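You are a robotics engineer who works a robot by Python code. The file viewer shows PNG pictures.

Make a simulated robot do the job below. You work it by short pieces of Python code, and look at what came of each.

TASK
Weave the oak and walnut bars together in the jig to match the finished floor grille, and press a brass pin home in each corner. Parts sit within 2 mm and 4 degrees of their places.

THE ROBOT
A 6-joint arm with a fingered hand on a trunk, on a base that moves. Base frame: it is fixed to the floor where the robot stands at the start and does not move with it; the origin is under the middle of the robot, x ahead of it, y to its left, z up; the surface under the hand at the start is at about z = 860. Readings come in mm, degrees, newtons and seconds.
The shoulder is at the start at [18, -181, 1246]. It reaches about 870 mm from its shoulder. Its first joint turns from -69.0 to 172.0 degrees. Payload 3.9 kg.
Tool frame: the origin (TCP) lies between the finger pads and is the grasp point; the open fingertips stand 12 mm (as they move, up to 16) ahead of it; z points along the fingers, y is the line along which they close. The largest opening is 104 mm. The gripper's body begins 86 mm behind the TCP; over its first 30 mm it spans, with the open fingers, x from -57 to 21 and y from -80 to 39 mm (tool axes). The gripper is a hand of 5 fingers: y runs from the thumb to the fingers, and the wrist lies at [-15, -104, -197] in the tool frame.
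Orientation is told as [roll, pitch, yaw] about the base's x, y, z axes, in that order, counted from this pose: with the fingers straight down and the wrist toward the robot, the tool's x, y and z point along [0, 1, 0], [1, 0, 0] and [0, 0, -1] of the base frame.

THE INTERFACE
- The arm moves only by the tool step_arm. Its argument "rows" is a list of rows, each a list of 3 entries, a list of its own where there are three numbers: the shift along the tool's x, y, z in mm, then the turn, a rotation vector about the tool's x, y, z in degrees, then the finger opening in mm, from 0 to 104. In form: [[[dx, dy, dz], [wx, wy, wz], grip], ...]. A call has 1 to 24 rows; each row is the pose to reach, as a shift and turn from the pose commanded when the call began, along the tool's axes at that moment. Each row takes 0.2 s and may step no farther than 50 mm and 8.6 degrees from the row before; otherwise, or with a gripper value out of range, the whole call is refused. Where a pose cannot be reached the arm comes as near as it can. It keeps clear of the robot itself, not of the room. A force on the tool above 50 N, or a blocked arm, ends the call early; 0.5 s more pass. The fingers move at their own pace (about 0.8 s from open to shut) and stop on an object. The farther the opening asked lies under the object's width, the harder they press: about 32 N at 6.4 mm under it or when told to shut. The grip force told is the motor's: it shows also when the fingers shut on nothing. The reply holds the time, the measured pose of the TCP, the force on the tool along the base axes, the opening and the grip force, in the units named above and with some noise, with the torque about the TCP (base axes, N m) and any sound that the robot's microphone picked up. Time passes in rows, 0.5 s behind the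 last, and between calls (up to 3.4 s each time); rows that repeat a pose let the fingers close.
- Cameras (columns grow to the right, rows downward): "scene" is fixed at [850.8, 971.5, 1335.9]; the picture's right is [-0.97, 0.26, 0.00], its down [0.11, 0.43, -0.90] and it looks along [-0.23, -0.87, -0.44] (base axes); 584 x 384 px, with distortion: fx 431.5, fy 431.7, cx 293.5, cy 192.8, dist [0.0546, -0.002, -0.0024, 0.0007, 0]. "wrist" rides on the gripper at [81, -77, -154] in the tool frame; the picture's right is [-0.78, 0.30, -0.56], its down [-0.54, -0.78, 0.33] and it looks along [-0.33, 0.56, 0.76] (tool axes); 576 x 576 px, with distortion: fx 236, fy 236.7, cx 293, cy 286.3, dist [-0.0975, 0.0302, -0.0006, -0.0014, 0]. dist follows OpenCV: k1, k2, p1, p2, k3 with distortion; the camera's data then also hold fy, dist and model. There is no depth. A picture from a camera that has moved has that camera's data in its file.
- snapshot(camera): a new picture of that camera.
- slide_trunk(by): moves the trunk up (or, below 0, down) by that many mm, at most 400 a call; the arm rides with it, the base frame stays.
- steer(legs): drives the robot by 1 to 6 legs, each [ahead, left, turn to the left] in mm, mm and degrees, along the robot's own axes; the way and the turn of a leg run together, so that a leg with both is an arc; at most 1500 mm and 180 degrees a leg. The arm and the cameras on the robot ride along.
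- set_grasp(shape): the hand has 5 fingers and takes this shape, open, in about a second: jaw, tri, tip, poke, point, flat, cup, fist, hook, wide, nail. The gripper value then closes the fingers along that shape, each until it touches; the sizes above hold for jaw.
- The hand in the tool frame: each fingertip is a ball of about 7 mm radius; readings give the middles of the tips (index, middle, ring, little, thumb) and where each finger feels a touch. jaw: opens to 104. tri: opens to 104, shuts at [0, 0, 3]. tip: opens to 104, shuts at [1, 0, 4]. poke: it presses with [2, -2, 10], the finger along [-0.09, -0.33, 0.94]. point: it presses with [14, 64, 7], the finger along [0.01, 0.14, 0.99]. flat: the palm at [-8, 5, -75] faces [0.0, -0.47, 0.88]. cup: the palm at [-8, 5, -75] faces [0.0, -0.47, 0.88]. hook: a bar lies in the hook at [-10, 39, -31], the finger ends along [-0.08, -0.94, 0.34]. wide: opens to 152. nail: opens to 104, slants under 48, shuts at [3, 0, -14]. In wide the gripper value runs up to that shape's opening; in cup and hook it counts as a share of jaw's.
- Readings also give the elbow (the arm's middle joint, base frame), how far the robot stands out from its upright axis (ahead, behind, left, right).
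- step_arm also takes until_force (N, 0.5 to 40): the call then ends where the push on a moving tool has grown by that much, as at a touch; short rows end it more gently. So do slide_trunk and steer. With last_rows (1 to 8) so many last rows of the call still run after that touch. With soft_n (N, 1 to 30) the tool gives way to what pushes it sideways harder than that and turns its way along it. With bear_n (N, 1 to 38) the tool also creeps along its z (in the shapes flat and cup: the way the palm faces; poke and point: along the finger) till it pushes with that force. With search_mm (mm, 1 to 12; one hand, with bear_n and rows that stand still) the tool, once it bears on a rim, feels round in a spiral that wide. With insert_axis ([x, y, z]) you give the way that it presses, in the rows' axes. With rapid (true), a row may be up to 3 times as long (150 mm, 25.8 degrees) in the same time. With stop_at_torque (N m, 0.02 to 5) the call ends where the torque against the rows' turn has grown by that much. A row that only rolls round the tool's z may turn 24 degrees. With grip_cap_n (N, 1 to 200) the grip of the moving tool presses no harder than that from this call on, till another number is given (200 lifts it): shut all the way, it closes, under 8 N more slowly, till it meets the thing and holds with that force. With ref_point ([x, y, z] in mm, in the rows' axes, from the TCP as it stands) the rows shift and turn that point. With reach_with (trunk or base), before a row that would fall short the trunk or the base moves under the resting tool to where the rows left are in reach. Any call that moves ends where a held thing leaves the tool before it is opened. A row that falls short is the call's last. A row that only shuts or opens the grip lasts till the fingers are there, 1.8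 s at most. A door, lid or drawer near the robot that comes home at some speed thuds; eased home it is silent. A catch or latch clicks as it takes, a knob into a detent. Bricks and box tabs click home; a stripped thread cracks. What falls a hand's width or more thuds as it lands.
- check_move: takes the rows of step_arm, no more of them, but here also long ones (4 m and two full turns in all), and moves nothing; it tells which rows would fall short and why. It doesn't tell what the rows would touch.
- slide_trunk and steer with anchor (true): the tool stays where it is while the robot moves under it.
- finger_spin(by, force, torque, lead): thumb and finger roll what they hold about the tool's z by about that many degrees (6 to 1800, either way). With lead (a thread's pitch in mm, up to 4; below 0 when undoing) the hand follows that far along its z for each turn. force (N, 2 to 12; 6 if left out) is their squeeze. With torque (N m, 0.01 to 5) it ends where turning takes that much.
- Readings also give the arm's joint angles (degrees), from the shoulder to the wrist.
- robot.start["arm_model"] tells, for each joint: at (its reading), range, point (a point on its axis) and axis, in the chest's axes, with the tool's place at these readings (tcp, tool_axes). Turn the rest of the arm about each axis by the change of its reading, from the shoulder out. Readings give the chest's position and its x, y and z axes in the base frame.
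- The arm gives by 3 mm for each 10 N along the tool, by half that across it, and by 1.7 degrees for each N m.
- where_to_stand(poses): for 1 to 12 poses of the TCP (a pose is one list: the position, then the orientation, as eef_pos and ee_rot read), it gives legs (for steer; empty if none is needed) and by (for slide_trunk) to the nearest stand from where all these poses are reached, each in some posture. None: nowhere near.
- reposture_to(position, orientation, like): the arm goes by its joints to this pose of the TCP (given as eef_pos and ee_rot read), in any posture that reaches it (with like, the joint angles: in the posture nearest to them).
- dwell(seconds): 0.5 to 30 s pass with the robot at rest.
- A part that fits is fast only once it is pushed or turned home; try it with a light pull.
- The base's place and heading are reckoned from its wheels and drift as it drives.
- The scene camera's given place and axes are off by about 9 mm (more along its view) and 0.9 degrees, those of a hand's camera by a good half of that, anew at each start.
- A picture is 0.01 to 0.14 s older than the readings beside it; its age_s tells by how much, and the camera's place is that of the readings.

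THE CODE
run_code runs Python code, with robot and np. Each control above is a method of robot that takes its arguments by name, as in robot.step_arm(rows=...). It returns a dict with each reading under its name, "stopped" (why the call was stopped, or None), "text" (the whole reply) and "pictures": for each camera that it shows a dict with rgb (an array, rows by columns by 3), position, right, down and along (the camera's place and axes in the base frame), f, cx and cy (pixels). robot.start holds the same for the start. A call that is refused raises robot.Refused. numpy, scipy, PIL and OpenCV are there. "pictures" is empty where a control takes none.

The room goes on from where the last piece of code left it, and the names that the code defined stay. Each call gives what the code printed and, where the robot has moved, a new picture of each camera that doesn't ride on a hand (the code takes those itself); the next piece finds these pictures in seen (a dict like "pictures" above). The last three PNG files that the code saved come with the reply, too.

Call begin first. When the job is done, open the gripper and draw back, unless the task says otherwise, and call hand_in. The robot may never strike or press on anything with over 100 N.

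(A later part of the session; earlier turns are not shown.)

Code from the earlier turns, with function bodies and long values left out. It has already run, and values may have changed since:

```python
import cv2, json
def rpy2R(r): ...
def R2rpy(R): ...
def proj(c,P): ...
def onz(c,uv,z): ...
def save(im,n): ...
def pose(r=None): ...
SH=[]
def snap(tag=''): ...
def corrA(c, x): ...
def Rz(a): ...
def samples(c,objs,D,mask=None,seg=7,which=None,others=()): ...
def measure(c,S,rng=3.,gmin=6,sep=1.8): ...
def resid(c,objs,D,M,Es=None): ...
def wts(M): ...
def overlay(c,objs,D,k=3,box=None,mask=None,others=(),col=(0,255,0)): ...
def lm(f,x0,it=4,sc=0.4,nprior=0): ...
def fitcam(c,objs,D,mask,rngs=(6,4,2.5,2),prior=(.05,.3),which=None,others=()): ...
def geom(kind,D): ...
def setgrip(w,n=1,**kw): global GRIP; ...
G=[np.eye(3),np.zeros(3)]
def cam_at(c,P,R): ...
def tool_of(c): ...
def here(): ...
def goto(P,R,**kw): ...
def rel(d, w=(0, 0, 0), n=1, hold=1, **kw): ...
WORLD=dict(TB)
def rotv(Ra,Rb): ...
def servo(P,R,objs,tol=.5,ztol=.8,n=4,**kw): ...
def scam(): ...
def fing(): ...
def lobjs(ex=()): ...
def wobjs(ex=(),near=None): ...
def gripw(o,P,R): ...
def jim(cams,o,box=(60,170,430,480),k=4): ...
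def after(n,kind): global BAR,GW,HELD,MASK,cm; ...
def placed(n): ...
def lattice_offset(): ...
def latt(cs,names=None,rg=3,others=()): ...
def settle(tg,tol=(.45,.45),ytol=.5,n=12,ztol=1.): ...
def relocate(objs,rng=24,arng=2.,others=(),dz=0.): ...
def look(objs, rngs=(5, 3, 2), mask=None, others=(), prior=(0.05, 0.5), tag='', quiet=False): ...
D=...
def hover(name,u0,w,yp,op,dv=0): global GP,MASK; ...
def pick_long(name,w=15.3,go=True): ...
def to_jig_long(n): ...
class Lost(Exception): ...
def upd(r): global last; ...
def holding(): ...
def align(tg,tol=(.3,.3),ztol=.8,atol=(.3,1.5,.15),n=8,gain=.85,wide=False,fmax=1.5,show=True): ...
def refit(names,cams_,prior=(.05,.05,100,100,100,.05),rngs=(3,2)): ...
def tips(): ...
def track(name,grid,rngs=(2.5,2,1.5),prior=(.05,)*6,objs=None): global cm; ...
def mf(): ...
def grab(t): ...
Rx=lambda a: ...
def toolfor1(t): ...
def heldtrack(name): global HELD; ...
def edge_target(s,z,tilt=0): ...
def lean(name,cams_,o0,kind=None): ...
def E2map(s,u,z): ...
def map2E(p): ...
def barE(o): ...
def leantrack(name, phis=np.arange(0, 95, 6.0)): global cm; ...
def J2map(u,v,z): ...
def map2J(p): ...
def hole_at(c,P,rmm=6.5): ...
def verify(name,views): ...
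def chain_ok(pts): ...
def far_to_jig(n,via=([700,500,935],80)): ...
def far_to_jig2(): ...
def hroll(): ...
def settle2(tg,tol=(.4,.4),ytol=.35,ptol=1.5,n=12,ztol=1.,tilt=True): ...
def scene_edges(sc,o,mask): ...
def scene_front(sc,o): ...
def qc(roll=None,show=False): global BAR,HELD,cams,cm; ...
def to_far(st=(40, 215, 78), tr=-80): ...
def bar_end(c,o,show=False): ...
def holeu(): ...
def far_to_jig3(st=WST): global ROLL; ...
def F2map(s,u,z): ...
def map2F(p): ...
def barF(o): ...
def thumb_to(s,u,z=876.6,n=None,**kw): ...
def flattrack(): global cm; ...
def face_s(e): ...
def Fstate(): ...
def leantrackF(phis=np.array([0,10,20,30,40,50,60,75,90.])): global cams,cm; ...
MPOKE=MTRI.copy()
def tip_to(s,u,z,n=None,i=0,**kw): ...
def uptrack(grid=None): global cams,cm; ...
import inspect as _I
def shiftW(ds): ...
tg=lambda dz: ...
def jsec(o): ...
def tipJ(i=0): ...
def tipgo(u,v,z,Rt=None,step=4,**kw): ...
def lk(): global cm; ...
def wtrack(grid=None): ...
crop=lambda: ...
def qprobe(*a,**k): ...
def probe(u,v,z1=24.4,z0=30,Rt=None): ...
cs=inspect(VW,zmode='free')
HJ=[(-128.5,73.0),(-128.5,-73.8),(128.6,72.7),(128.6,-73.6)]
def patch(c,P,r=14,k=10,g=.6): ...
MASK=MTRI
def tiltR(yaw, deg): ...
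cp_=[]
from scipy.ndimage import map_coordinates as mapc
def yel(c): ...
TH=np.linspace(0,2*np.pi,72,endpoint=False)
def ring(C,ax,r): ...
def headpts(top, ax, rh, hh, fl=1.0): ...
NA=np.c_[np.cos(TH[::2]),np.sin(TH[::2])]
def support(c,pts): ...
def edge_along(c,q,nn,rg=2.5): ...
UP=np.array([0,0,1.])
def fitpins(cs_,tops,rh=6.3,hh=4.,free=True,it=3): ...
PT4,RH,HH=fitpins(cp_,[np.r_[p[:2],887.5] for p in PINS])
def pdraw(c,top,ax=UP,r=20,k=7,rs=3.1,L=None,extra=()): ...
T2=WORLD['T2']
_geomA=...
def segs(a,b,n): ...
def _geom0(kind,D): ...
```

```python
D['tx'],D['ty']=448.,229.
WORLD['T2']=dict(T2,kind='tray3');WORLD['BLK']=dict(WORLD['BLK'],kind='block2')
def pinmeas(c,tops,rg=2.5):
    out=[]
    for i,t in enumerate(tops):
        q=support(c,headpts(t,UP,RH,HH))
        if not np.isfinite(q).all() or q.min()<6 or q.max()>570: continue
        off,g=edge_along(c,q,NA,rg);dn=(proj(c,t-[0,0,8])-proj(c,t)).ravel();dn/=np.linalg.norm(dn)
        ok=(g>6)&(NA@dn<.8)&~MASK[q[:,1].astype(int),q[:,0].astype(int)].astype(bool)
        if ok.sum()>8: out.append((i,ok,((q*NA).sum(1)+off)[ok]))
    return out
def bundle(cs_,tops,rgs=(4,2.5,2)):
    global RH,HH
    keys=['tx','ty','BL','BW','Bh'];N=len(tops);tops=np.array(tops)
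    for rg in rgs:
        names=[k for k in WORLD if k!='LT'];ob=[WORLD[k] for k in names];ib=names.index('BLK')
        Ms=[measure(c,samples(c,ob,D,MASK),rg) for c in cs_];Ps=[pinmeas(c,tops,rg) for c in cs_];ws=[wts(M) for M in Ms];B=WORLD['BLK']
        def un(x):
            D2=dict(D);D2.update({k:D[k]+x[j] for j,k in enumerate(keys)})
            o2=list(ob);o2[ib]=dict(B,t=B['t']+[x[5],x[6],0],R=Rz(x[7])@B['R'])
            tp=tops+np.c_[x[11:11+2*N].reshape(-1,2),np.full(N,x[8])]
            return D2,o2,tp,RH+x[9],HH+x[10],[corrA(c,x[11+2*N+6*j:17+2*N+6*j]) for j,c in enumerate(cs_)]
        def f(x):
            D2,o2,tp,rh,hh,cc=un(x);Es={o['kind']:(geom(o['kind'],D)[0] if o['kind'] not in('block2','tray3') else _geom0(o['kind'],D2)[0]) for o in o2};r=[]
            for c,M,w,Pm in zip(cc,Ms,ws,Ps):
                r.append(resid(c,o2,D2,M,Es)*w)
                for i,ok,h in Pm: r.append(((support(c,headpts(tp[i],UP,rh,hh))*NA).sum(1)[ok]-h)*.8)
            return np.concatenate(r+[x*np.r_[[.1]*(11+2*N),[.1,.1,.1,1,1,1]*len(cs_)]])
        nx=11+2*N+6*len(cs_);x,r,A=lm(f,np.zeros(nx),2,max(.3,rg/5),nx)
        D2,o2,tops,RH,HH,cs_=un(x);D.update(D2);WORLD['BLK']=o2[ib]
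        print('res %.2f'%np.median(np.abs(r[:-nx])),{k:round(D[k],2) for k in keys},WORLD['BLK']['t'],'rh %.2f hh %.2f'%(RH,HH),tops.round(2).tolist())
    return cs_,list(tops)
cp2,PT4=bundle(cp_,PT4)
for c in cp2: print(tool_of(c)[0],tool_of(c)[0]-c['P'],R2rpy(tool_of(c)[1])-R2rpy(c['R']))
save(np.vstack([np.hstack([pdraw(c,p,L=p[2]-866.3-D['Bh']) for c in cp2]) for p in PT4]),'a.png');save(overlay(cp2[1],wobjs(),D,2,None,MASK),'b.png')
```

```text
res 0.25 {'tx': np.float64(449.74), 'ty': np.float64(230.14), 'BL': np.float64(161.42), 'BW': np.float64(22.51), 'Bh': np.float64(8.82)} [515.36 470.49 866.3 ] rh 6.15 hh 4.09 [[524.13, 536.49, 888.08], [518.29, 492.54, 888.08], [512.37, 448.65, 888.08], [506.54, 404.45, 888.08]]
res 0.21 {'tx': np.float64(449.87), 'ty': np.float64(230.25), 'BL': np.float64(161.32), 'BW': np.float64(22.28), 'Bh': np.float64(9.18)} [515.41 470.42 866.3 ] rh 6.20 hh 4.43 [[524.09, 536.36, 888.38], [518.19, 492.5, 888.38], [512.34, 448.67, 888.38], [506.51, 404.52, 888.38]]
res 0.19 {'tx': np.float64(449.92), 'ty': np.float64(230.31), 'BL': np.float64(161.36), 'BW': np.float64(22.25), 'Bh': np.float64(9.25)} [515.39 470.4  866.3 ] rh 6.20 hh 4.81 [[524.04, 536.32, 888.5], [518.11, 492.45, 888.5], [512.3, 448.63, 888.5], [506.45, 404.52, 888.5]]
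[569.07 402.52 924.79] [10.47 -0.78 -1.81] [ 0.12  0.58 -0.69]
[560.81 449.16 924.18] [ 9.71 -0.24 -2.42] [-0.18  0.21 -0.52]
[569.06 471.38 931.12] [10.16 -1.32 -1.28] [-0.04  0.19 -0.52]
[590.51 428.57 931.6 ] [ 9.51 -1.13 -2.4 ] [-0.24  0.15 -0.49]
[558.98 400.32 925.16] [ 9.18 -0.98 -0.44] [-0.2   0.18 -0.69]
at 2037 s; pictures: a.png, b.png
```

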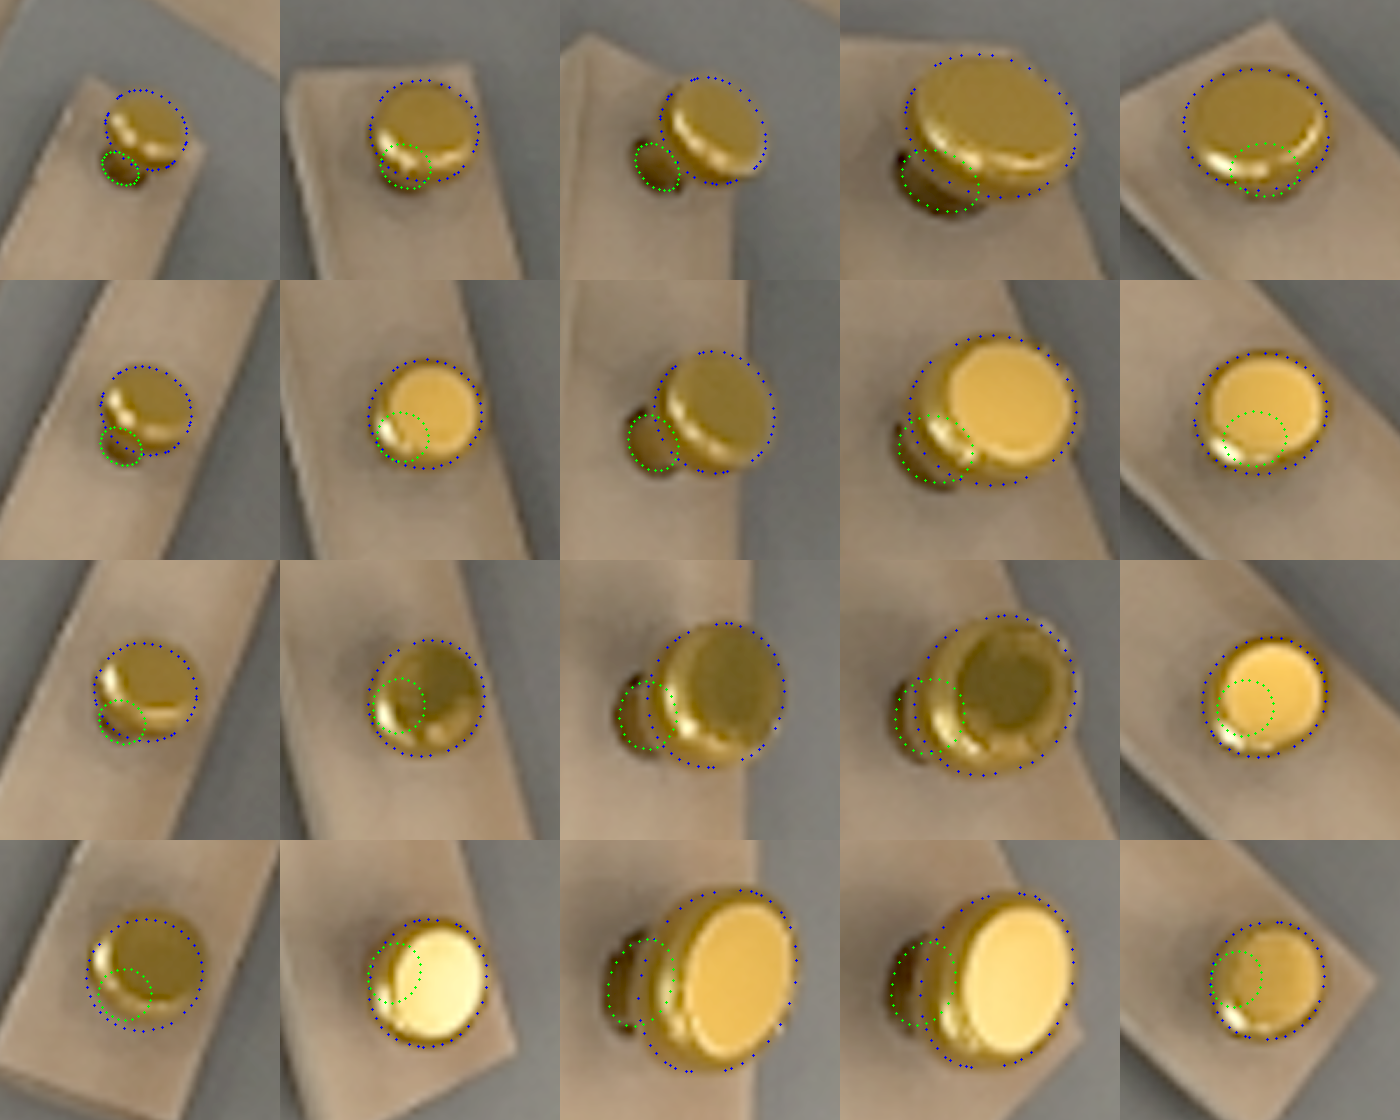

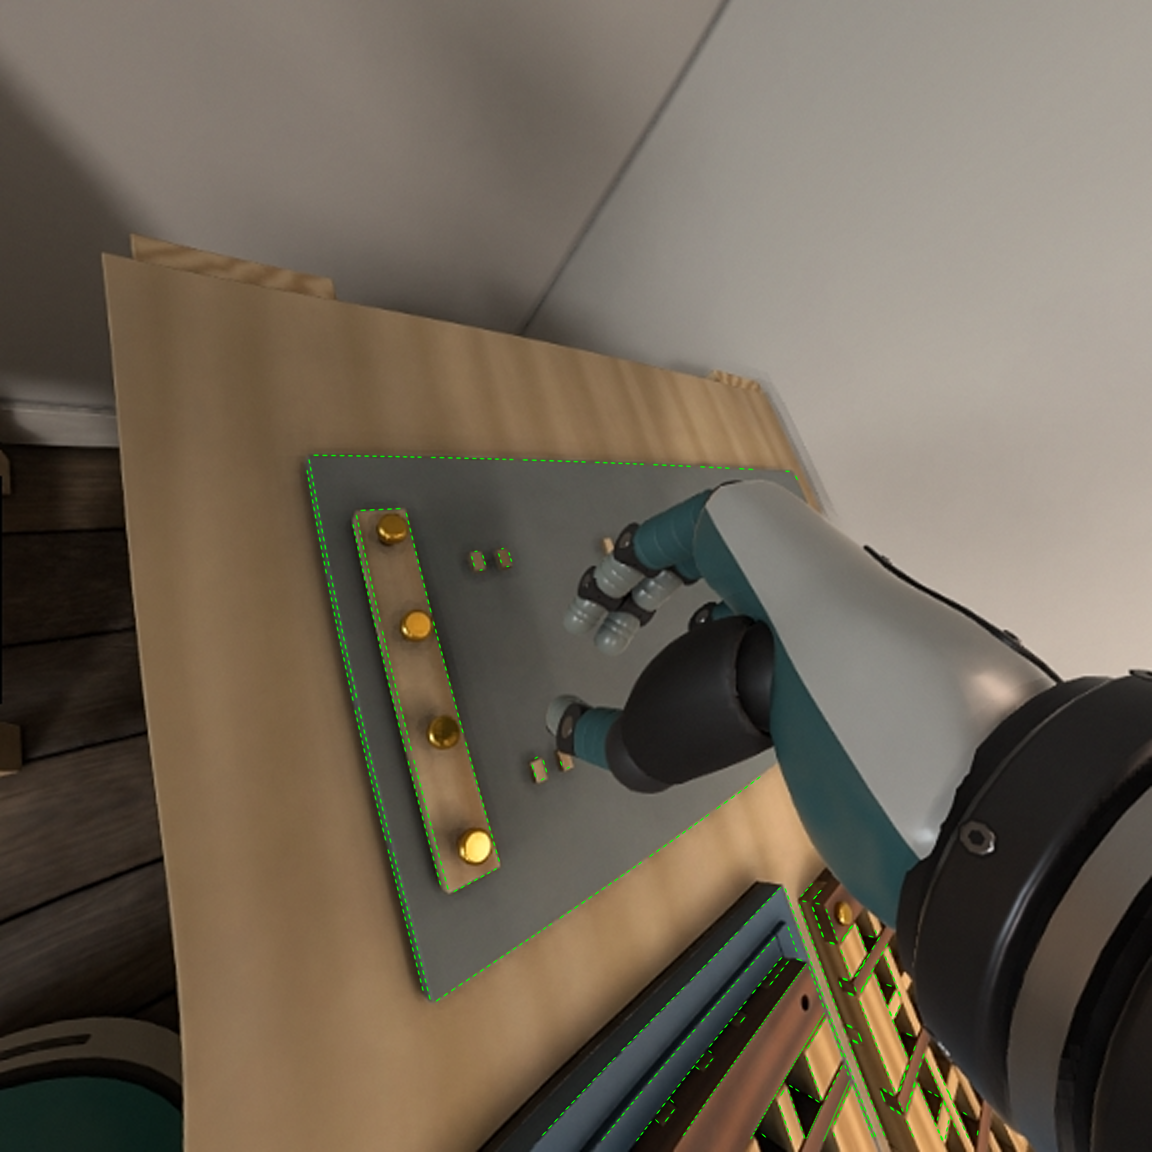

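```python
PY=70.
PINTOP={i:p for i,p in enumerate(PT4)}
def pinpose(top,yaw=PY,dz=0):
    R=rpy2R([0,0,yaw]);return top-[0,0,2.6-dz]-R@np.array([0,1.9,3.6]),R
def pin1(c,top,rg=(3,2,1.5),ax=UP):
    # the head's place from one view, at its known height
    x=np.zeros(2)
    for r_ in rg:
        t=top+np.r_[x,0];q=support(c,headpts(t,ax,RH,HH));off,g=edge_along(c,q,NA,r_);dn=(proj(c,t-8*ax)-proj(c,t)).ravel();dn/=np.linalg.norm(dn)
        ok=(g>8)&(NA@dn<.8);h=((q*NA).sum(1)+off)[ok]
        x,r,A=lm(lambda x:np.r_[(support(c,headpts(top+np.r_[x,0],ax,RH,HH))*NA).sum(1)[ok]-h,x*.05],x,2,.4,2)
    return top+np.r_[x,0],np.median(np.abs(r[:-2])),ok.sum()
def hoverpin(i,dz):
    P,R=pinpose(PINTOP[i],dz=dz);goto(P,R,step=15,astep=5)
    cm=servo(P,R,wobjs(),tol=.6,n=3,rngs=(3,2));t,e,k=pin1(cm,PINTOP[i]);P,R=here()
    print('pin seen',t-PINTOP[i],'res %.2f'%e,k,'in tool',R.T@(t-[0,0,2.6]-P));return cm
P_,R_=pinpose(PINTOP[3],dz=40);print(chain_ok([(P_,R_),(P_-[0,0,42],R_)]))
goto(P_,R_,step=20,astep=5);look(wobjs());cm=hoverpin(3,16)
save(pdraw(cm,PINTOP[3],r=45,k=8,L=12.9),'a.png')
```

```text
[(np.float64(0.0), 22, [19.0, 7.0, 94.0, 13.0, -76.0, -9.0]), (np.float64(0.0), 29, [17.0, 6.0, 89.0, 13.0, -69.0, -11.0])]
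look 992 tool [505.53 403.09 929.18] [-0.04  0.04 69.75] shift [ 0.31 -0.37 -0.08] res 0.18 n 381 
servo 3 left [-0.33  1.21  0.33] [0.29 0.22 0.26]
pin seen [0.37 1.38 0.  ] res 0.08 28 in tool [ 0.98  4.4  19.25]
at 2046 s; pictures: scene, a.png
```

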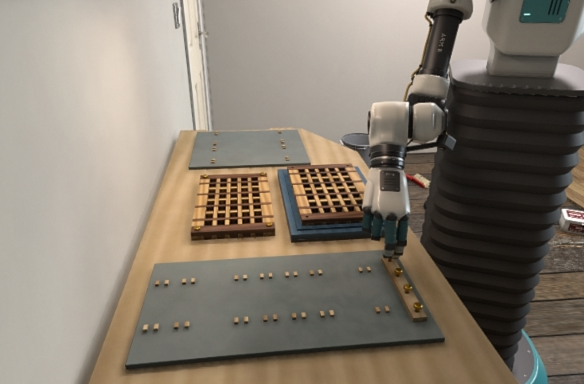

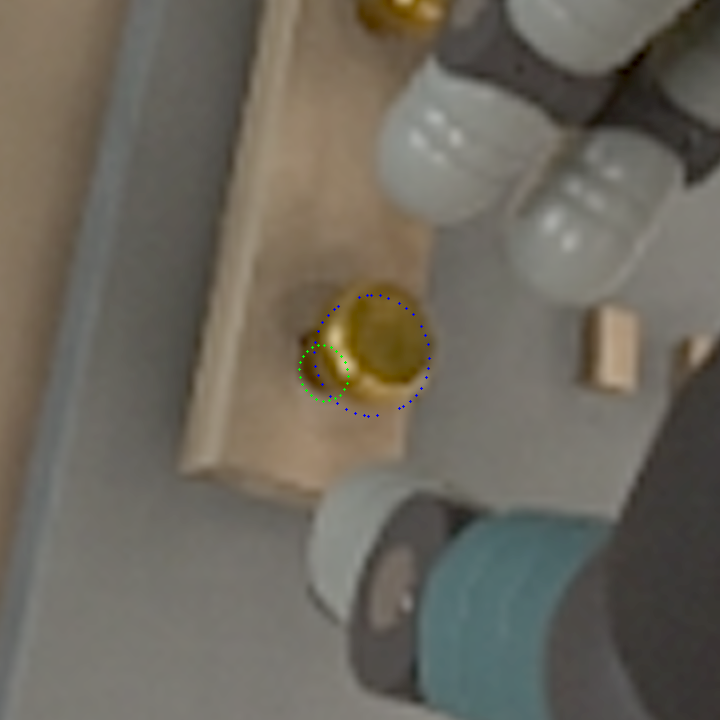

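```python
def lookp(skip=(),wp=2.,show=True):
    global cm
    c=snap();a=np.degrees(np.arctan2(G[0][1,0],G[0][0,0]));c1=cam_at(c,G[0]@c['P']+G[1],Rz(a)@c['R']);ob=wobjs();tops=[t for i,t in PINTOP.items() if i not in skip];x=np.zeros(6)
    Es={o['kind']:geom(o['kind'],D)[0] for o in ob}
    for rg in(3.5,2.5,1.5):
        cc=corrA(c1,x);M=measure(cc,samples(cc,ob,D,MASK),rg);w=wts(M);Pm=[]
        for t in tops:
            q=support(cc,headpts(t,UP,RH,HH))
            if not np.isfinite(q).all() or q.min()<6 or q.max()>570: continue
            off,g=edge_along(cc,q,NA,rg);dn=(proj(cc,t-[0,0,8])-proj(cc,t)).ravel();dn/=np.linalg.norm(dn);ok=(g>10)&(NA@dn<.8)
            if ok.sum()>16: Pm.append((t,ok,((q*NA).sum(1)+off)[ok]))
        def f(x):
            k=corrA(c1,x);return np.concatenate([resid(k,ob,D,M,Es)*w]+[((support(k,headpts(t,UP,RH,HH))*NA).sum(1)[ok]-h)*wp for t,ok,h in Pm]+[x[:3]*.1,x[3:]*1.5])
        x,r,A=lm(f,x,2,max(.4,rg/3),6)
    cm=corrA(c1,x);P,R=tool_of(cm);P1,R1=tool_of(c1);G[0]=R@c['R'].T;G[1]=P-G[0]@c['P']
    if show: print('lookp',P,R2rpy(R),'shift',P-P1,'rep',P-c['P'],'res %.2f'%np.median(np.abs(r[:-6])),len(Pm))
    return cm
cm=lookp();print(pin1(cm,PINTOP[3])[0]-PINTOP[3]);save(overlay(cm,wobjs(),D,2,None,MASK),'b.png')
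```

```text
lookp [506.38 400.59 904.12] [-0.63 -0.26 69.86] shift [ 0.25 -1.03 -1.15] rep [ 9.48 -1.61 -1.48] res 0.24 4
[0.01 0.24 0.  ]
at 2047 s; pictures: scene, b.png
```

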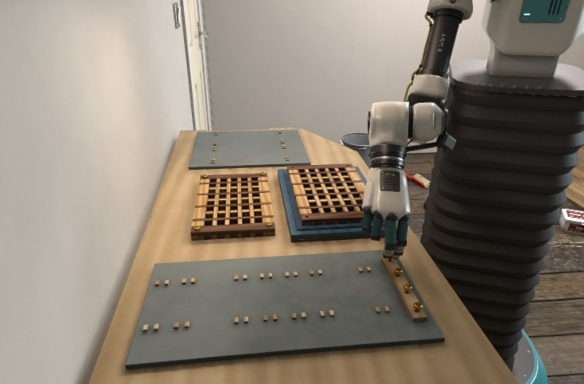

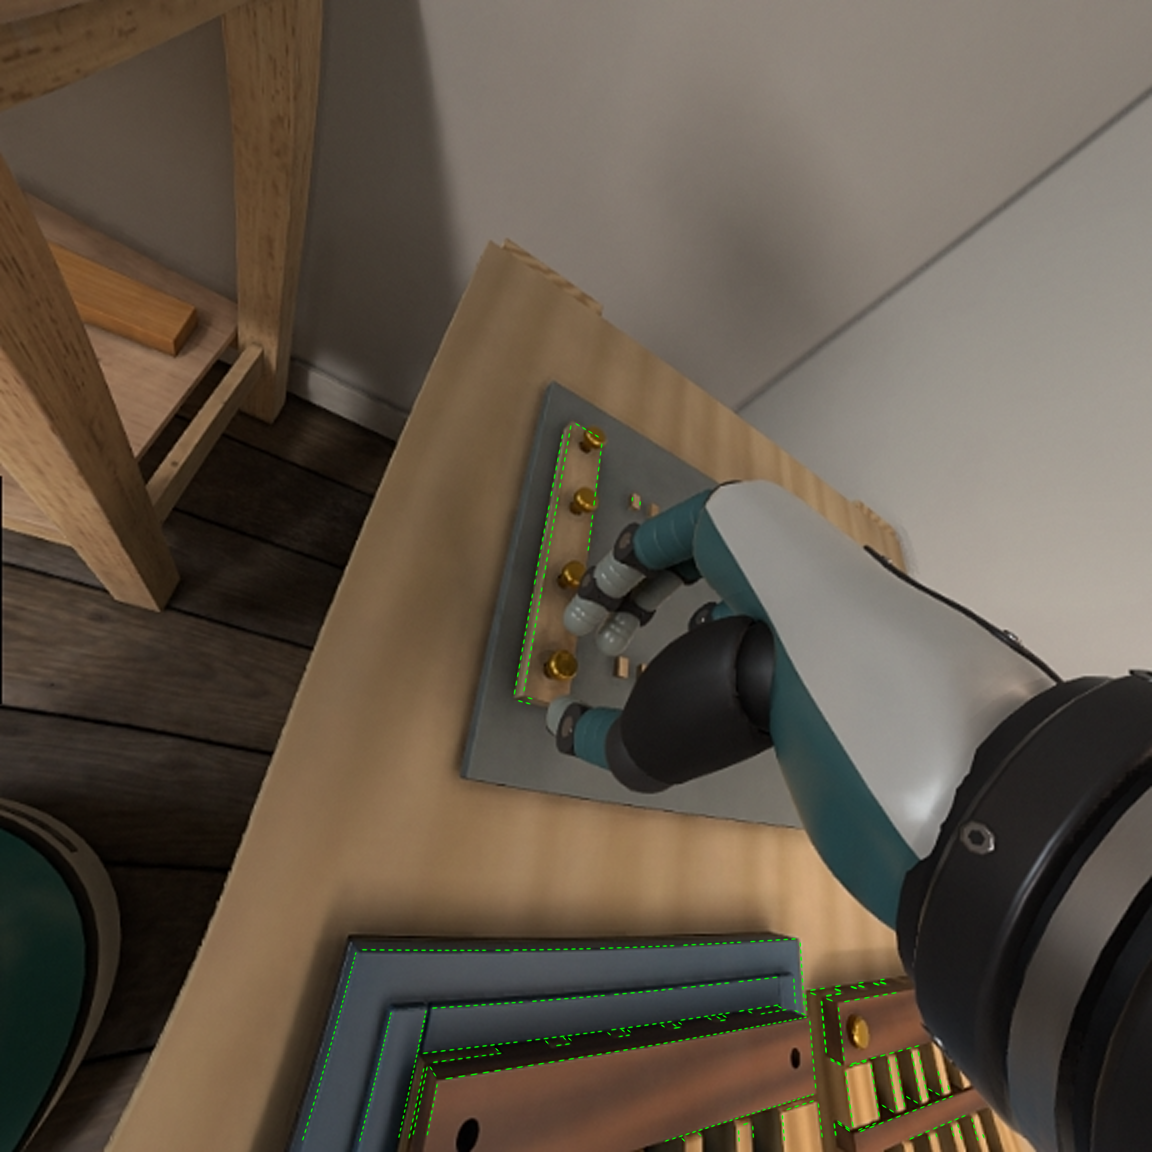

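```python
_wobjs_old=wobjs
def wobjs(ex=(),near=None): return [o for k,o in WORLD.items() if k not in ex and k!='LT']
def servop(P,R,tol=.6,ztol=.5,n=5,skip=(),**kw):
    for k in range(n+1):
        lookp(skip,show=False);p_,R_=here();d=P-p_;w=rotv(R_,R)
        ok=np.hypot(*d[:2])<tol and abs(d[2])<ztol and np.abs(w).max()<.8
        if ok or k==n: break
        rel(d*(.8 if np.linalg.norm(d)<2 else 1),w if np.abs(w).max()>.5 else (0,0,0),n=max(1,int(np.ceil(np.linalg.norm(d)/4))),**kw)
    print('servo',k,'left',d,w,'rep',p_-pose()[0]);return ok
P_,R_=pinpose(PINTOP[3],dz=14);servop(P_,R_,tol=1,ztol=1.5)
P_,R_=pinpose(PINTOP[3],dz=1.5);rel(P_-here()[0],n=6,until_force=2);lookp();fing()
P_,R_=pinpose(PINTOP[3]);servop(P_,R_);fing();print((tips()[[0,1,4]]-PINTOP[3]).round(1))
t_,e,k=pin1(cm,PINTOP[3]);print(t_-PINTOP[3],here()[1].T@(t_-[0,0,2.6]-here()[0]))
save(pdraw(cm,PINTOP[3],r=45,k=8,L=12.9),'a.png')
```

```text
servo 1 left [-0.19 -0.68 -0.01] [-0.09  0.08  0.16] rep [ 9.29 -0.99 -1.08]
lookp [505.42 402.41 892.18] [-0.08 -0.1  69.85] shift [ 0.31 -1.   -0.74] rep [ 9.62 -1.99 -1.82] res 0.26 3
w 24.9 ff 0.0 [[9.1, 19.0, 3.8], [-9.3, 19.0, 3.0], [-0.4, -19.7, 3.3]] None F [0.5, 0.7, -0.8]
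servo 1 left [-0.31  0.38  0.06] [-0.09  0.1   0.15] rep [ 9.61 -1.35 -1.86]
w 24.9 ff 0.1 [[9.1, 19.0, 3.8], [-9.3, 19.0, 3.0], [-0.4, -19.7, 3.3]] None F [1.2, -0.1, 0.8]
[[ -2.3  18.8  -2.8]
 [ 14.9  12.5  -2. ]
 [ -6.7 -20.8  -2.4]]
[-0.12  0.22  0.  ] [0.62 2.31 3.54]
at 2052 s; pictures: scene, a.png
```

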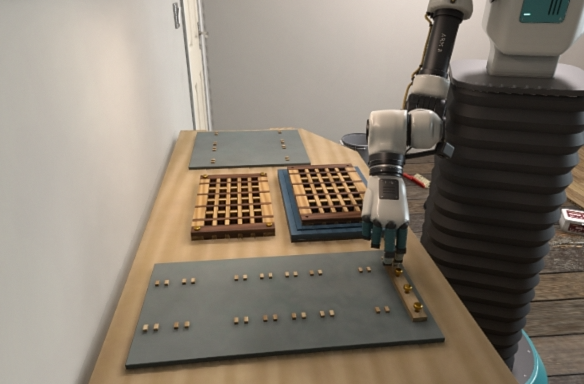

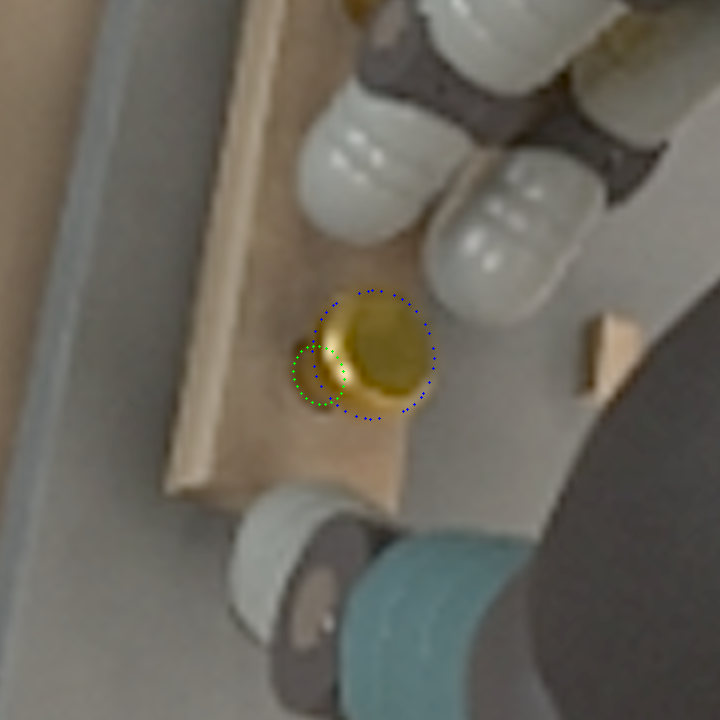

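```python
setgrip(12,2,grip_cap_n=3);fing();lookp(skip=(3,));ims=[pdraw(cm,PINTOP[3],r=35,k=8,L=12.9)]
setgrip(0,grip_cap_n=3);fing();print(mf());lookp(skip=(3,));ims.append(pdraw(cm,PINTOP[3],r=35,k=8,L=12.9))
save(np.hstack(ims),'a.png')
```

```text
w 12.9 ff 3.0 [[9.3, 12.4, 3.3], [-8.7, 13.2, 2.6], [0.3, -12.2, 1.4]] [[5.0, 7.2, 3.3], None, None, None, None] F [-0.2, -0.9, -0.3]
lookp [506.02 402.67 889.77] [ 0.04  0.09 69.77] shift [0.02 0.32 0.13] rep [ 9.62 -1.03 -1.73] res 0.27 3
w 9.2 ff 3.1 [[8.7, 10.9, 3.6], [-8.9, 11.5, 4.0], [-0.3, -10.8, 2.2]] [[4.9, 6.3, 3.5], [-3.8, 7.0, 3.2], None, None, [1.2, -3.9, 2.1]] F [-0.8, 0.2, 1.0]
[ 0.07 -0.21  0.36]
lookp [506.07 402.69 889.59] [ 0.06  0.17 69.76] shift [-0.05  0.12  0.11] rep [ 9.57 -0.91 -1.61] res 0.25 2
at 2055 s; pictures: scene, a.png
```

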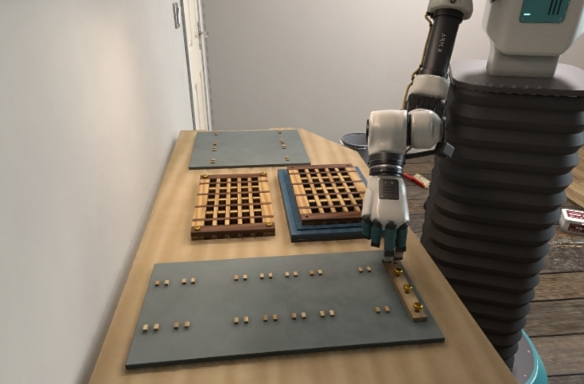

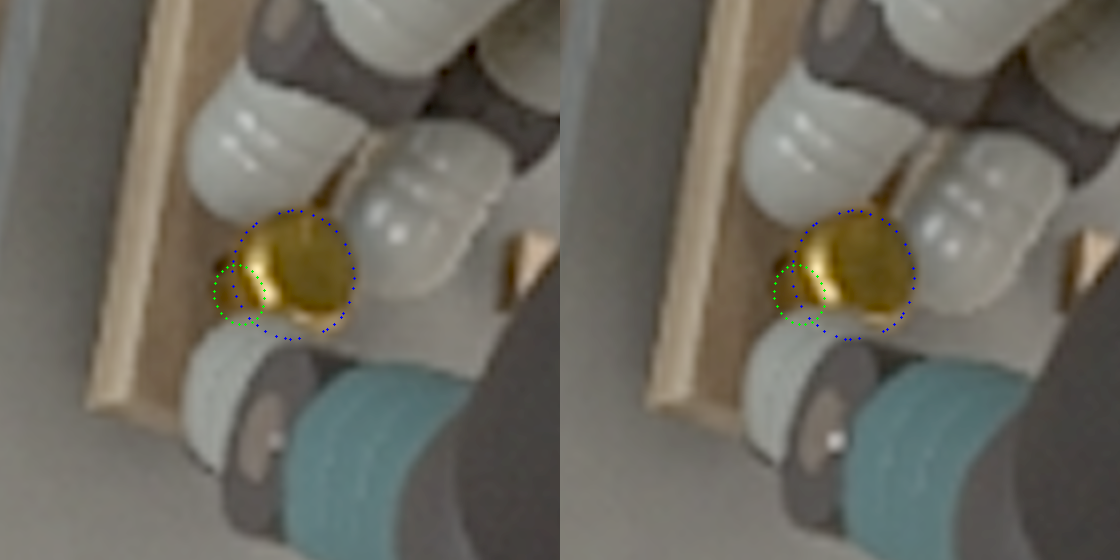

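```python
setgrip(0,2,grip_cap_n=6);fing()
P_,R_=here();HT=R_.T@(PINTOP[3]-P_);print(HT)
def hdraw(c,ht,ax=np.array([0,0,-1.]),L=22.,r=35,k=8,extra=()):
    P,R=tool_of(c);return pdraw(c,P+R@ht,R@ax,r=r,k=k,L=L,extra=extra)
lookp(skip=(3,),show=False);ims=[hdraw(cm,HT)]
rel([0,0,4],n=4);fing();lookp(skip=(3,));ims.append(hdraw(cm,HT))
assert holding()
rel([0,0,8],n=6);fing();lookp(skip=(3,));ims.append(hdraw(cm,HT))
save(np.hstack(ims),'a.png')
```

```text
w 8.3 ff 4.4 [[8.9, 10.6, 4.5], [-8.3, 9.8, 3.0], [0.8, -10.3, 1.6]] [[6.7, 5.9, 4.7], [-3.7, 6.2, 2.8], None, None, [1.3, -3.9, 2.8]] F [-0.2, 1.0, -0.1]
[0.18 1.88 1.18]
w 8.1 ff 4.1 [[8.9, 10.6, 4.5], [-8.3, 9.8, 3.0], [0.8, -10.3, 1.6]] [[7.0, 6.4, 4.2], [-4.0, 6.2, 3.3], None, None, [1.2, -4.1, 3.3]] F [-0.1, -0.1, 1.0]
lookp [505.26 402.64 892.84] [ 0.    0.05 69.8 ] shift [-0.2  -0.42 -0.61] rep [ 9.36 -1.26 -2.16] res 0.27 3
w 6.2 ff 4.4 [[8.9, 10.6, 4.5], [-8.5, 10.7, 4.0], [-0.3, -10.4, 2.3]] [[6.2, 7.6, 3.2], [-3.7, 6.8, 3.8], None, None, [1.6, -4.0, 3.2]] F [0.3, -0.2, 0.0]
lookp [505.92 402.53 901.55] [ 0.03  0.08 69.79] shift [ 0.15 -1.03  0.21] rep [ 9.52 -2.27 -1.95] res 0.25 3
at 2060 s; pictures: scene, a.png
```

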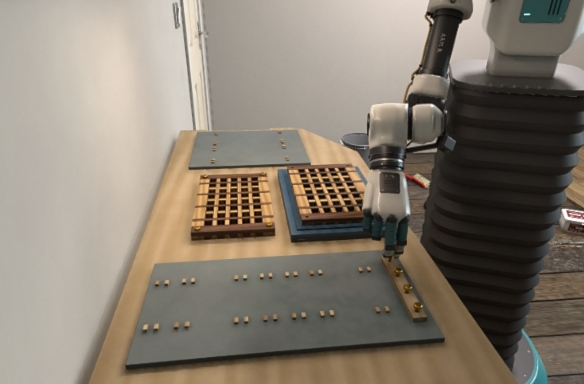

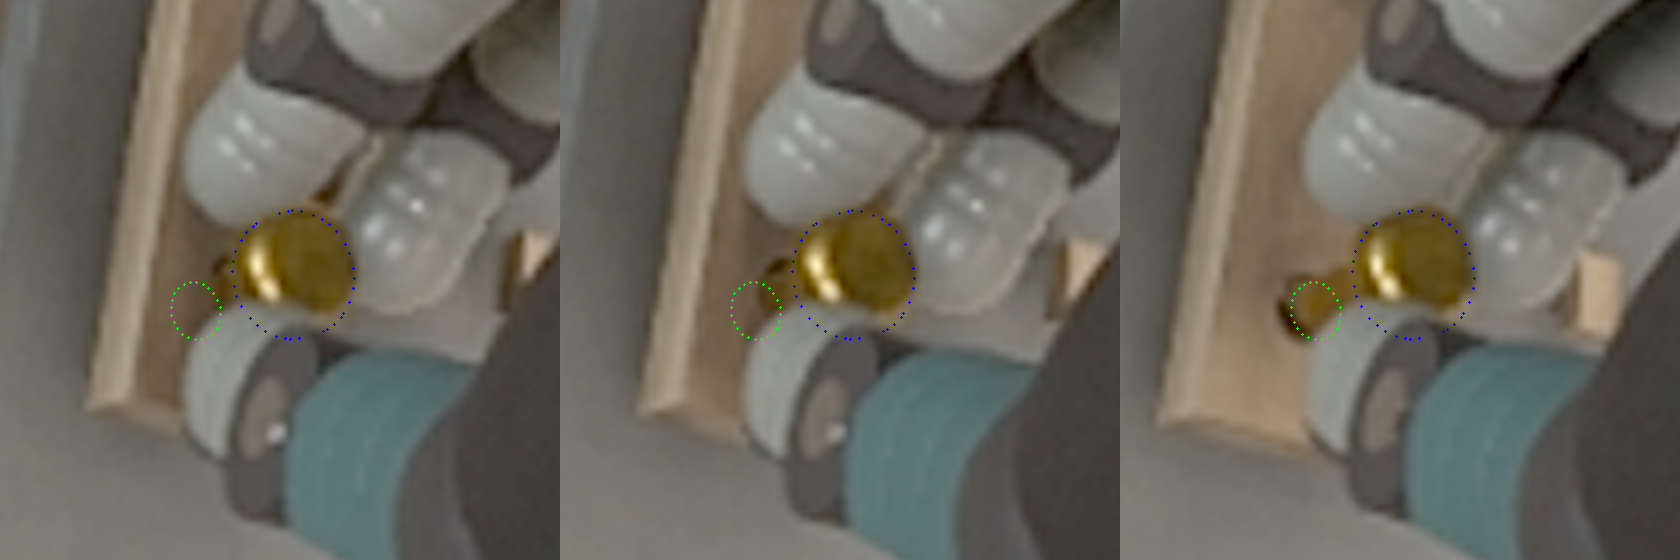

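```python
rel([0,0,18],n=8);fing();PINTOP.pop(3);lookp();ims=[hdraw(cm,HT,r=28,k=10)]
goto([560,380,925],PY,step=12);fing();lookp();ims+=[hdraw(cm,HT,r=28,k=10),patch(cm,here()[0]+here()[1]@(HT+[0,0,5]),28,10)]
save(np.hstack(ims),'a.png');sc=scam();save(patch(sc,here()[0]-[0,0,10],30,10),'b.png')
```

```text
w 6.2 ff 4.2 [[8.9, 10.6, 4.5], [-8.5, 10.7, 4.0], [-0.3, -10.4, 2.3]] [[6.3, 6.9, 4.0], [-4.2, 7.2, 3.7], None, None, [0.8, -4.2, 4.0]] F [-0.1, -0.3, -1.0]
lookp [506.01 403.29 919.41] [ 0.08  0.1  69.78] shift [-0.5   1.2   0.16] rep [ 9.01 -1.01 -1.79] res 0.23 3
w 7.4 ff 4.7 [[8.9, 10.6, 4.5], [-9.1, 10.2, 4.4], [0.6, -10.1, 2.1]] [[6.2, 6.6, 4.6], [-4.0, 5.5, 3.1], None, None, [2.1, -4.5, 3.4]] F [-0.5, -0.2, 0.4]
lookp [561.32 380.45 923.83] [ 0.29  0.45 70.21] shift [ 0.51 -0.35  0.09] rep [ 9.32 -1.85 -1.67] res 0.24 3
at 2064 s; pictures: scene, a.png, b.png
```

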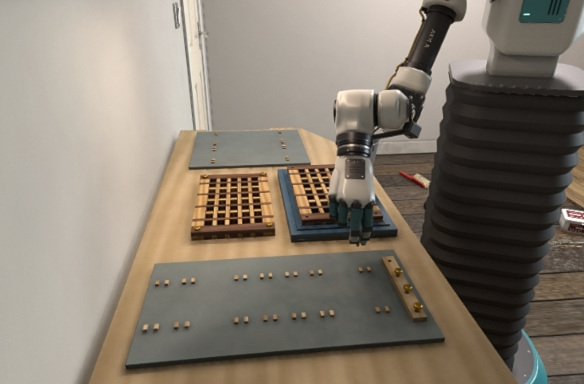

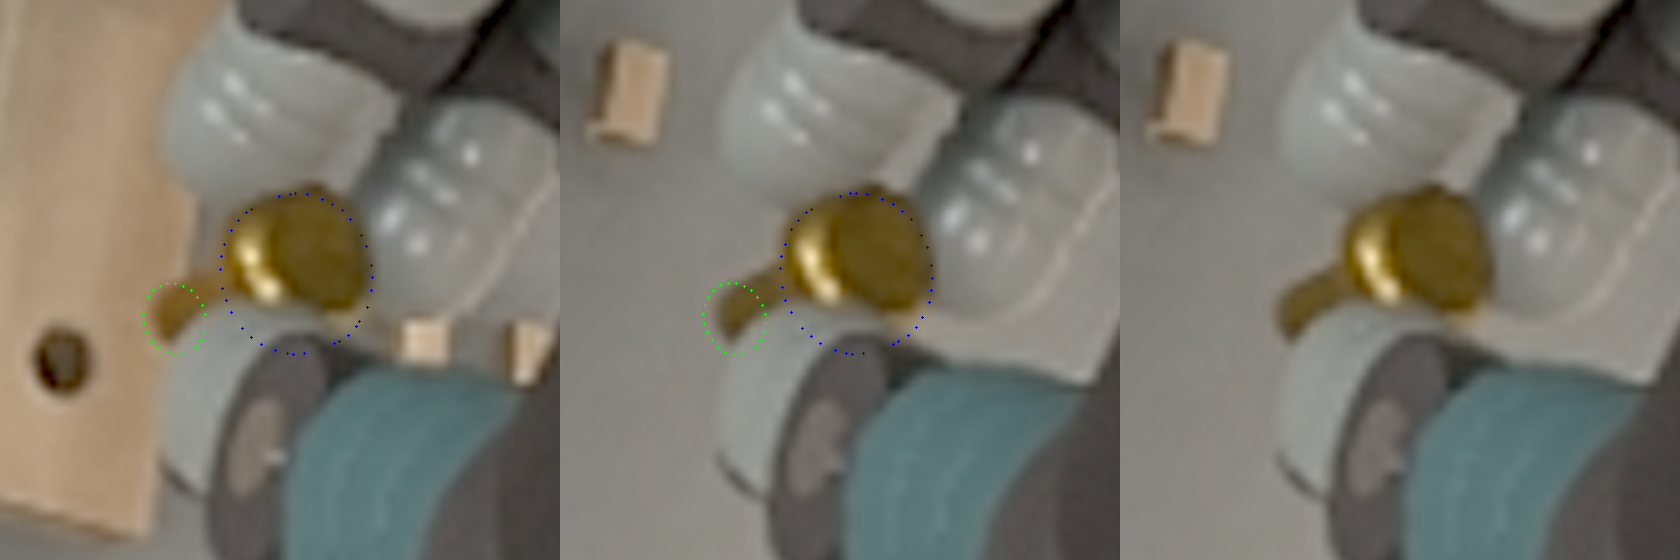

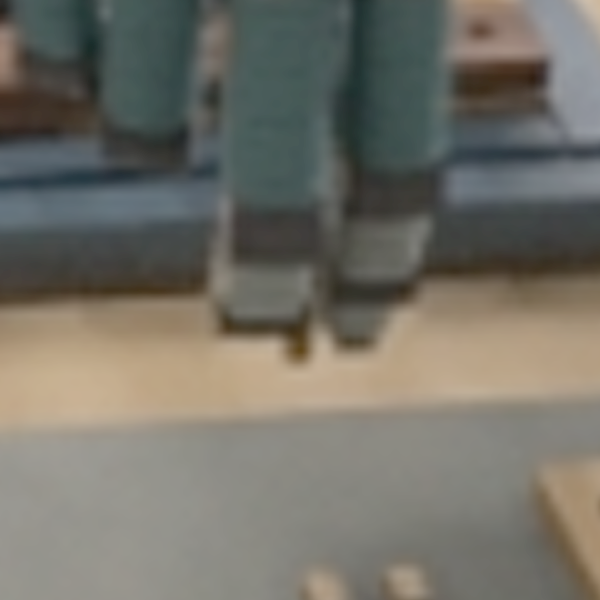

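```python
def fithole(c,P,r0=3.8,ok_only=None):
    g_=c['rgb'].astype(np.float32);lum=cv2.GaussianBlur(g_[...,0],(0,0),.5);P=np.array(P,float);x=np.array([0,0,r0]);A_=TH[::2];dirs=np.c_[np.cos(A_),np.sin(A_),0*A_]
    for rg in(2.5,1.5,1.2):
        s=np.arange(-rg,rg+.01,.1);Q=P+[x[0],x[1],0]+dirs[:,None]*(x[2]+s)[None,:,None];uv=proj(c,Q);v=mapc(lum,[uv[...,1],uv[...,0]],order=3,prefilter=True)
        g=np.gradient(v,axis=1)*10;j=g.argmax(1);gm=g.max(1);wv=np.clip(g-gm[:,None]*.7,0,None)*(np.abs(np.arange(len(s))[None]-j[:,None])<=8);off=(wv*s).sum(1)/(wv.sum(1)+1e-9)
        uo=proj(c,P+[x[0],x[1],0]+dirs*(x[2]+1.8));col=np.stack([mapc(g_[...,k],[uo[:,1],uo[:,0]],order=1) for k in range(3)],1)
        ok=(gm>6)&(j>0)&(j<len(s)-1)&(col[:,0]>1.25*col[:,1])&(col[:,2]>.3*col[:,0])
        pts=x[:2]+dirs[ok,:2]*(x[2]+off[ok])[:,None]
        if ok.sum()<10: return None,None,None,ok.sum()
        x,r,A=lm(lambda x:np.r_[np.hypot(*(pts-x[:2]).T)-x[2],(x[2]-r0)*(.3 if ok.sum()>28 else 3)],x,3,.3,1)
    return P+[x[0],x[1],0],x[2],np.median(np.abs(r)),ok.sum()
for u,v in HJ:
    for c in cs:
        P_=J2map(u,v,19.1);a=proj(c,P_).ravel()
        if np.isfinite(a).all() and a.min()>15 and a.max()<560 and not MPOKE[int(a[1]),int(a[0])] and np.linalg.norm(c['position']-P_)<260:
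            h,r_,e,k=fithole(c,P_)
            if h is not None: print((u,v),map2J(h).round(2),'r %.2f res %.2f'%(r_,e),k,'dist %.0f'%np.linalg.norm(c['position']-P_))
```

```text
(-128.5, 73.0) [-128.65   72.37   19.1 ] r 3.20 res 0.05 36 dist 202
(-128.5, 73.0) [-128.69   72.16   19.1 ] r 3.21 res 0.02 36 dist 202
(-128.5, 73.0) [-128.88   72.4    19.1 ] r 3.18 res 0.03 36 dist 235
(-128.5, 73.0) [-128.75   72.47   19.1 ] r 3.25 res 0.04 36 dist 196
(-128.5, 73.0) [-128.72   72.2    19.1 ] r 3.12 res 0.05 36 dist 219
(-128.5, -73.8) [-128.69  -74.1    19.1 ] r 3.20 res 0.03 36 dist 205
(-128.5, -73.8) [-128.55  -74.03   19.1 ] r 3.17 res 0.06 36 dist 233
(128.6, 72.7) [128.56  72.6   19.1 ] r 3.21 res 0.06 36 dist 217
(128.6, -73.6) [128.89 -73.89  19.1 ] r 3.07 res 0.06 36 dist 245
at 2064 s; pictures: none, as the robot has not moved
```

```python
def shaftw(c,top,ax=UP,dzs=(8,9,10,11)):
    v=top-c['position'];side=np.cross(ax,v);side/=np.linalg.norm(side);s=np.arange(-6,6.01,.1)
    Q=(top-np.outer(dzs,ax))[:,None]+side*s[None,:,None];uv=proj(c,Q);w=c['rgb'].astype(np.float32)
    b=mapc(w[...,2],[uv[...,1],uv[...,0]],order=3).mean(0);return s,b
import itertools
for c,i in((cp2[2],0),(cp2[2],1),(cp2[0],0),(cp2[0],1),(cp2[3],0)):
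    s,b=shaftw(c,PT4[i],dzs=(11,12));lo=b[45:76].mean();out=[]
    for sd in(-1,1):
        bb=b[60::sd];hi=bb[48:58].mean();j=np.argmax(bb>(lo+hi)/2);out.append(round(j*.1,2))
    print(i,out,sum(out),b[::6].round().astype(int).tolist())
c_=SH[-2];cc=cam_at(c_,*tool_of(cm));
P_,R_=tool_of(cm)
for dzs in((12,13,14),(15,16,17),(18,19,20)):
    s,b=shaftw(cm,P_+R_@HT,R_@[0,0,-1.],dzs);print(dzs,b[::5].round().astype(int).tolist())
im=patch(cm,P_+R_@(HT+[0,0,12]),14,30,g=.8);save(im,'a.png')
```

```text
0 [np.float64(3.9), np.float64(3.9)] 7.8 [46, 46, 50, 43, 17, 5, 5, 6, 5, 6, 4, 6, 10, 12, 12, 10, 16, 31, 39, 40, 45]
1 [np.float64(4.0), np.float64(4.3)] 8.3 [62, 62, 69, 55, 19, 22, 24, 16, 15, 13, 11, 11, 11, 15, 20, 14, 10, 27, 45, 44, 44]
0 [np.float64(4.5), np.float64(3.9)] 8.4 [50, 49, 40, 16, -1, 4, 13, 11, 7, 7, 8, 8, 8, 9, 5, 4, 21, 41, 50, 50, 48]
1 [np.float64(3.6), np.float64(3.9)] 7.5 [51, 51, 51, 46, 33, 21, 16, 15, 14, 13, 13, 11, 8, 10, 11, 15, 27, 44, 54, 56, 55]
0 [np.float64(4.2), np.float64(3.8)] 8.0 [47, 46, 43, 29, 18, 16, 13, 9, 6, 7, 5, 6, 6, 7, 11, 17, 17, 32, 33, 34, 37]
(12, 13, 14) [47, 69, 87, 93, 90, 84, 84, 88, 84, 76, 67, 50, 28, 15, 13, 14, 15, 17, 30, 52, 66, 70, 74, 78, 79]
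(15, 16, 17) [94, 98, 97, 95, 92, 90, 90, 89, 87, 84, 74, 48, 22, 11, 12, 13, 13, 21, 49, 76, 82, 81, 80, 80, 79]
(18, 19, 20) [98, 96, 97, 97, 97, 96, 95, 92, 91, 85, 63, 32, 13, 10, 12, 13, 15, 30, 58, 77, 81, 80, 79, 79, 79]
at 2064 s; pictures: a.png
```

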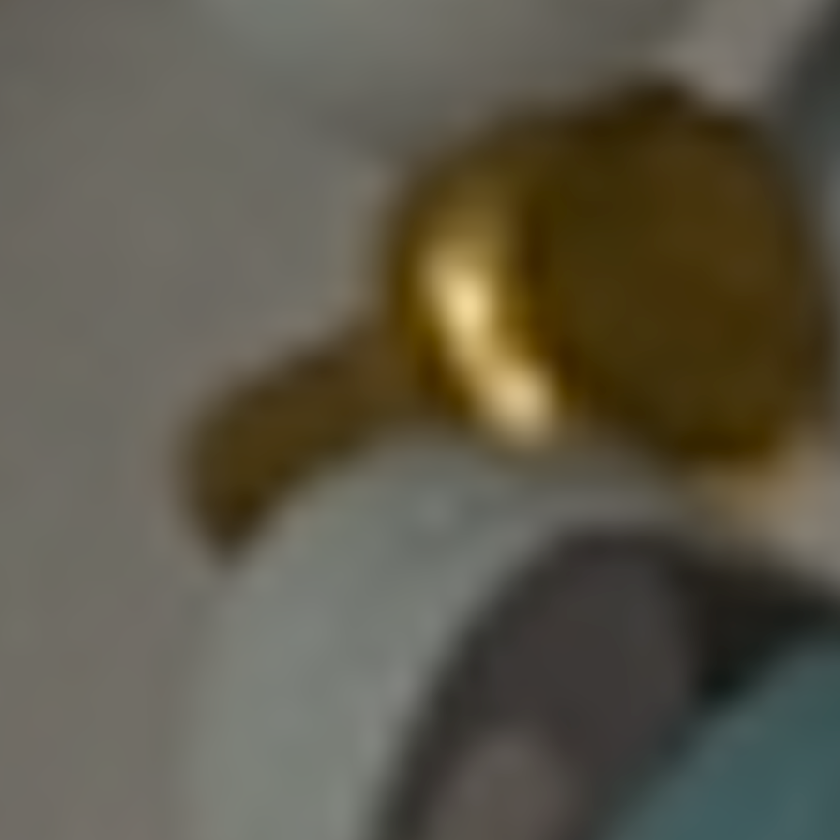

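```python
PL,RS=22.2,2.9
def tippts(tip,ax): return np.vstack([ring(tip,ax,RS-1.),ring(tip+ax*1.,ax,RS),ring(tip+ax*6,ax,RS)])
def blu(c):
    if c.get('blu_i')!=c['i']:
        w=c['rgb'].astype(np.float32)+6;c['blu']=w[...,2]/(w[...,0]+w[...,1])*200;c['blu_i']=c['i']
    return c['blu']
def fitheld(c,show=False,use_tip=True):
    # head and tip of the held pin in tool axes
    global HT,TP
    P,R=tool_of(c);x=np.r_[HT[:2],TP[:2]];B=c['rgb'][...,2].astype(np.float32)
    def mk(x):
        h=P+R@np.r_[x[:2],HT[2]];t=P+R@np.r_[x[2:],HT[2]+np.sqrt(PL**2-((x[2:]-x[:2])**2).sum())];return h,t,(h-t)/np.linalg.norm(h-t)
    for rg in(2.5,1.5,1.5):
        h,t,ax=mk(x);dn=(proj(c,t)-proj(c,h)).ravel();dn/=np.linalg.norm(dn);ang=np.degrees(np.arctan2(dn[0]*NA[:,1]-dn[1]*NA[:,0],NA@dn))
        s=np.arange(-rg,rg+.01,.125)
        def meas(q,img):
            Q=q[:,None]+s[None,:,None]*NA[:,None];v=mapc(img,[Q[...,1],Q[...,0]],order=3);g=np.gradient(v,axis=1)*8;j=g.argmax(1);gm=g.max(1)
            wv=np.clip(g-gm[:,None]*.6,0,None)*(np.abs(np.arange(len(s))[None]-j[:,None])<=8);return (q*NA).sum(1)+(wv*s).sum(1)/(wv.sum(1)+1e-9),gm*(j>0)*(j<len(s)-1)
        hh_,g1=meas(support(c,headpts(h,ax,RH,HH)),B);ok1=(g1>8)&((ang>40)|(ang<-130))
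        ht_,g2=meas(support(c,tippts(t,ax)),B);ok2=(g2>3.5)&(ang>-20)&(ang<92)&use_tip
        x0_=x.copy()
        def f(x):
            h,t,ax=mk(x);return np.r_[(support(c,headpts(h,ax,RH,HH))*NA).sum(1)[ok1]-hh_[ok1],(support(c,tippts(t,ax))*NA).sum(1)[ok2]-ht_[ok2],(x-x0_)*.1]
        x,r,A=lm(f,x,2,.4,4)
    h,t,ax=mk(x);HT=R.T@(h-P);TP=R.T@(t-P)
    if show: print('held head',HT,'tip',TP,'res %.2f'%np.median(np.abs(r[:-4])),ok1.sum(),ok2.sum())
    return h,t,ax
def hd(c,hole=None,r=20,k=14):
    P,R=tool_of(c);h,t=P+R@HT,P+R@TP;ax=(h-t)/np.linalg.norm(h-t);cen=P+R@np.array([0,2,15.]);im=patch(c,cen,r,k).copy();a=proj(c,cen).ravel();T=lambda uv:((uv-a+r)*k-.5)
    for pts,col in[(support(c,headpts(h,ax,RH,HH)),(0,0,255)),(support(c,tippts(t,ax)),(0,255,0))]+([] if hole is None else [(proj(c,ring(hole,UP,3.2)[::3]),(255,0,0))]):
        for q in T(pts): cv2.circle(im,tuple(q.round().astype(int).tolist()),1,col,-1)
    return im
TP=HT+[0,0,PL];fitheld(cm,True);ims=[hd(cm)]
HOLE=J2map(128.8,-73.9,19.1)
def overhole(dz,yaw=None):
    R=rpy2R([0,0,PY if yaw is None else yaw]);return HOLE+[0,0,dz]-R@TP,R
P_,R_=overhole(25);print(chain_ok([([580,330,945],PY),(P_,R_),overhole(-10)]))
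goto([580,330,945],PY,step=15);goto(P_,R_,step=15);lk();fing()
P_,R_=overhole(12);goto(P_,R_,step=6);lk();h,t,ax=fitheld(cm,True);q=fithole(cm,HOLE);print(q,None if q[0] is None else map2J(q[0]),'tip-hole',t-HOLE)
ims.append(hd(cm,HOLE));save(np.hstack(ims),'a.png')
```

```text
held head [0.19 3.11 1.18] tip [-0.36  1.98 23.35] res 0.09 19 11
[(np.float64(0.0), 39, [15.0, 26.0, 97.0, 31.0, -74.0, -7.0]), (np.float64(0.0), 41, [2.0, 46.0, 102.0, 48.0, -63.0, -2.0]), (np.float64(0.0), 43, [2.0, 41.0, 97.0, 46.0, -60.0, -7.0])]
w 6.0 ff 4.0 [[8.9, 10.6, 4.5], [-8.5, 10.6, 3.9], [0.9, -9.8, 2.9]] [[6.2, 6.9, 4.3], [-4.0, 6.8, 3.7], None, None, [0.5, -3.9, 2.8]] F [-0.6, 0.4, -1.0]
held head [0.42 2.44 1.18] tip [ 0.42  1.97 23.38] res 0.18 17 12
(array([619.  , 248.39, 897.39]), np.float64(3.6602792448526706), np.float64(0.22636798514913847), np.int64(24)) [129.09 -74.45  19.1 ] tip-hole [-1.    0.44 11.58]
at 2069 s; pictures: scene, a.png
```

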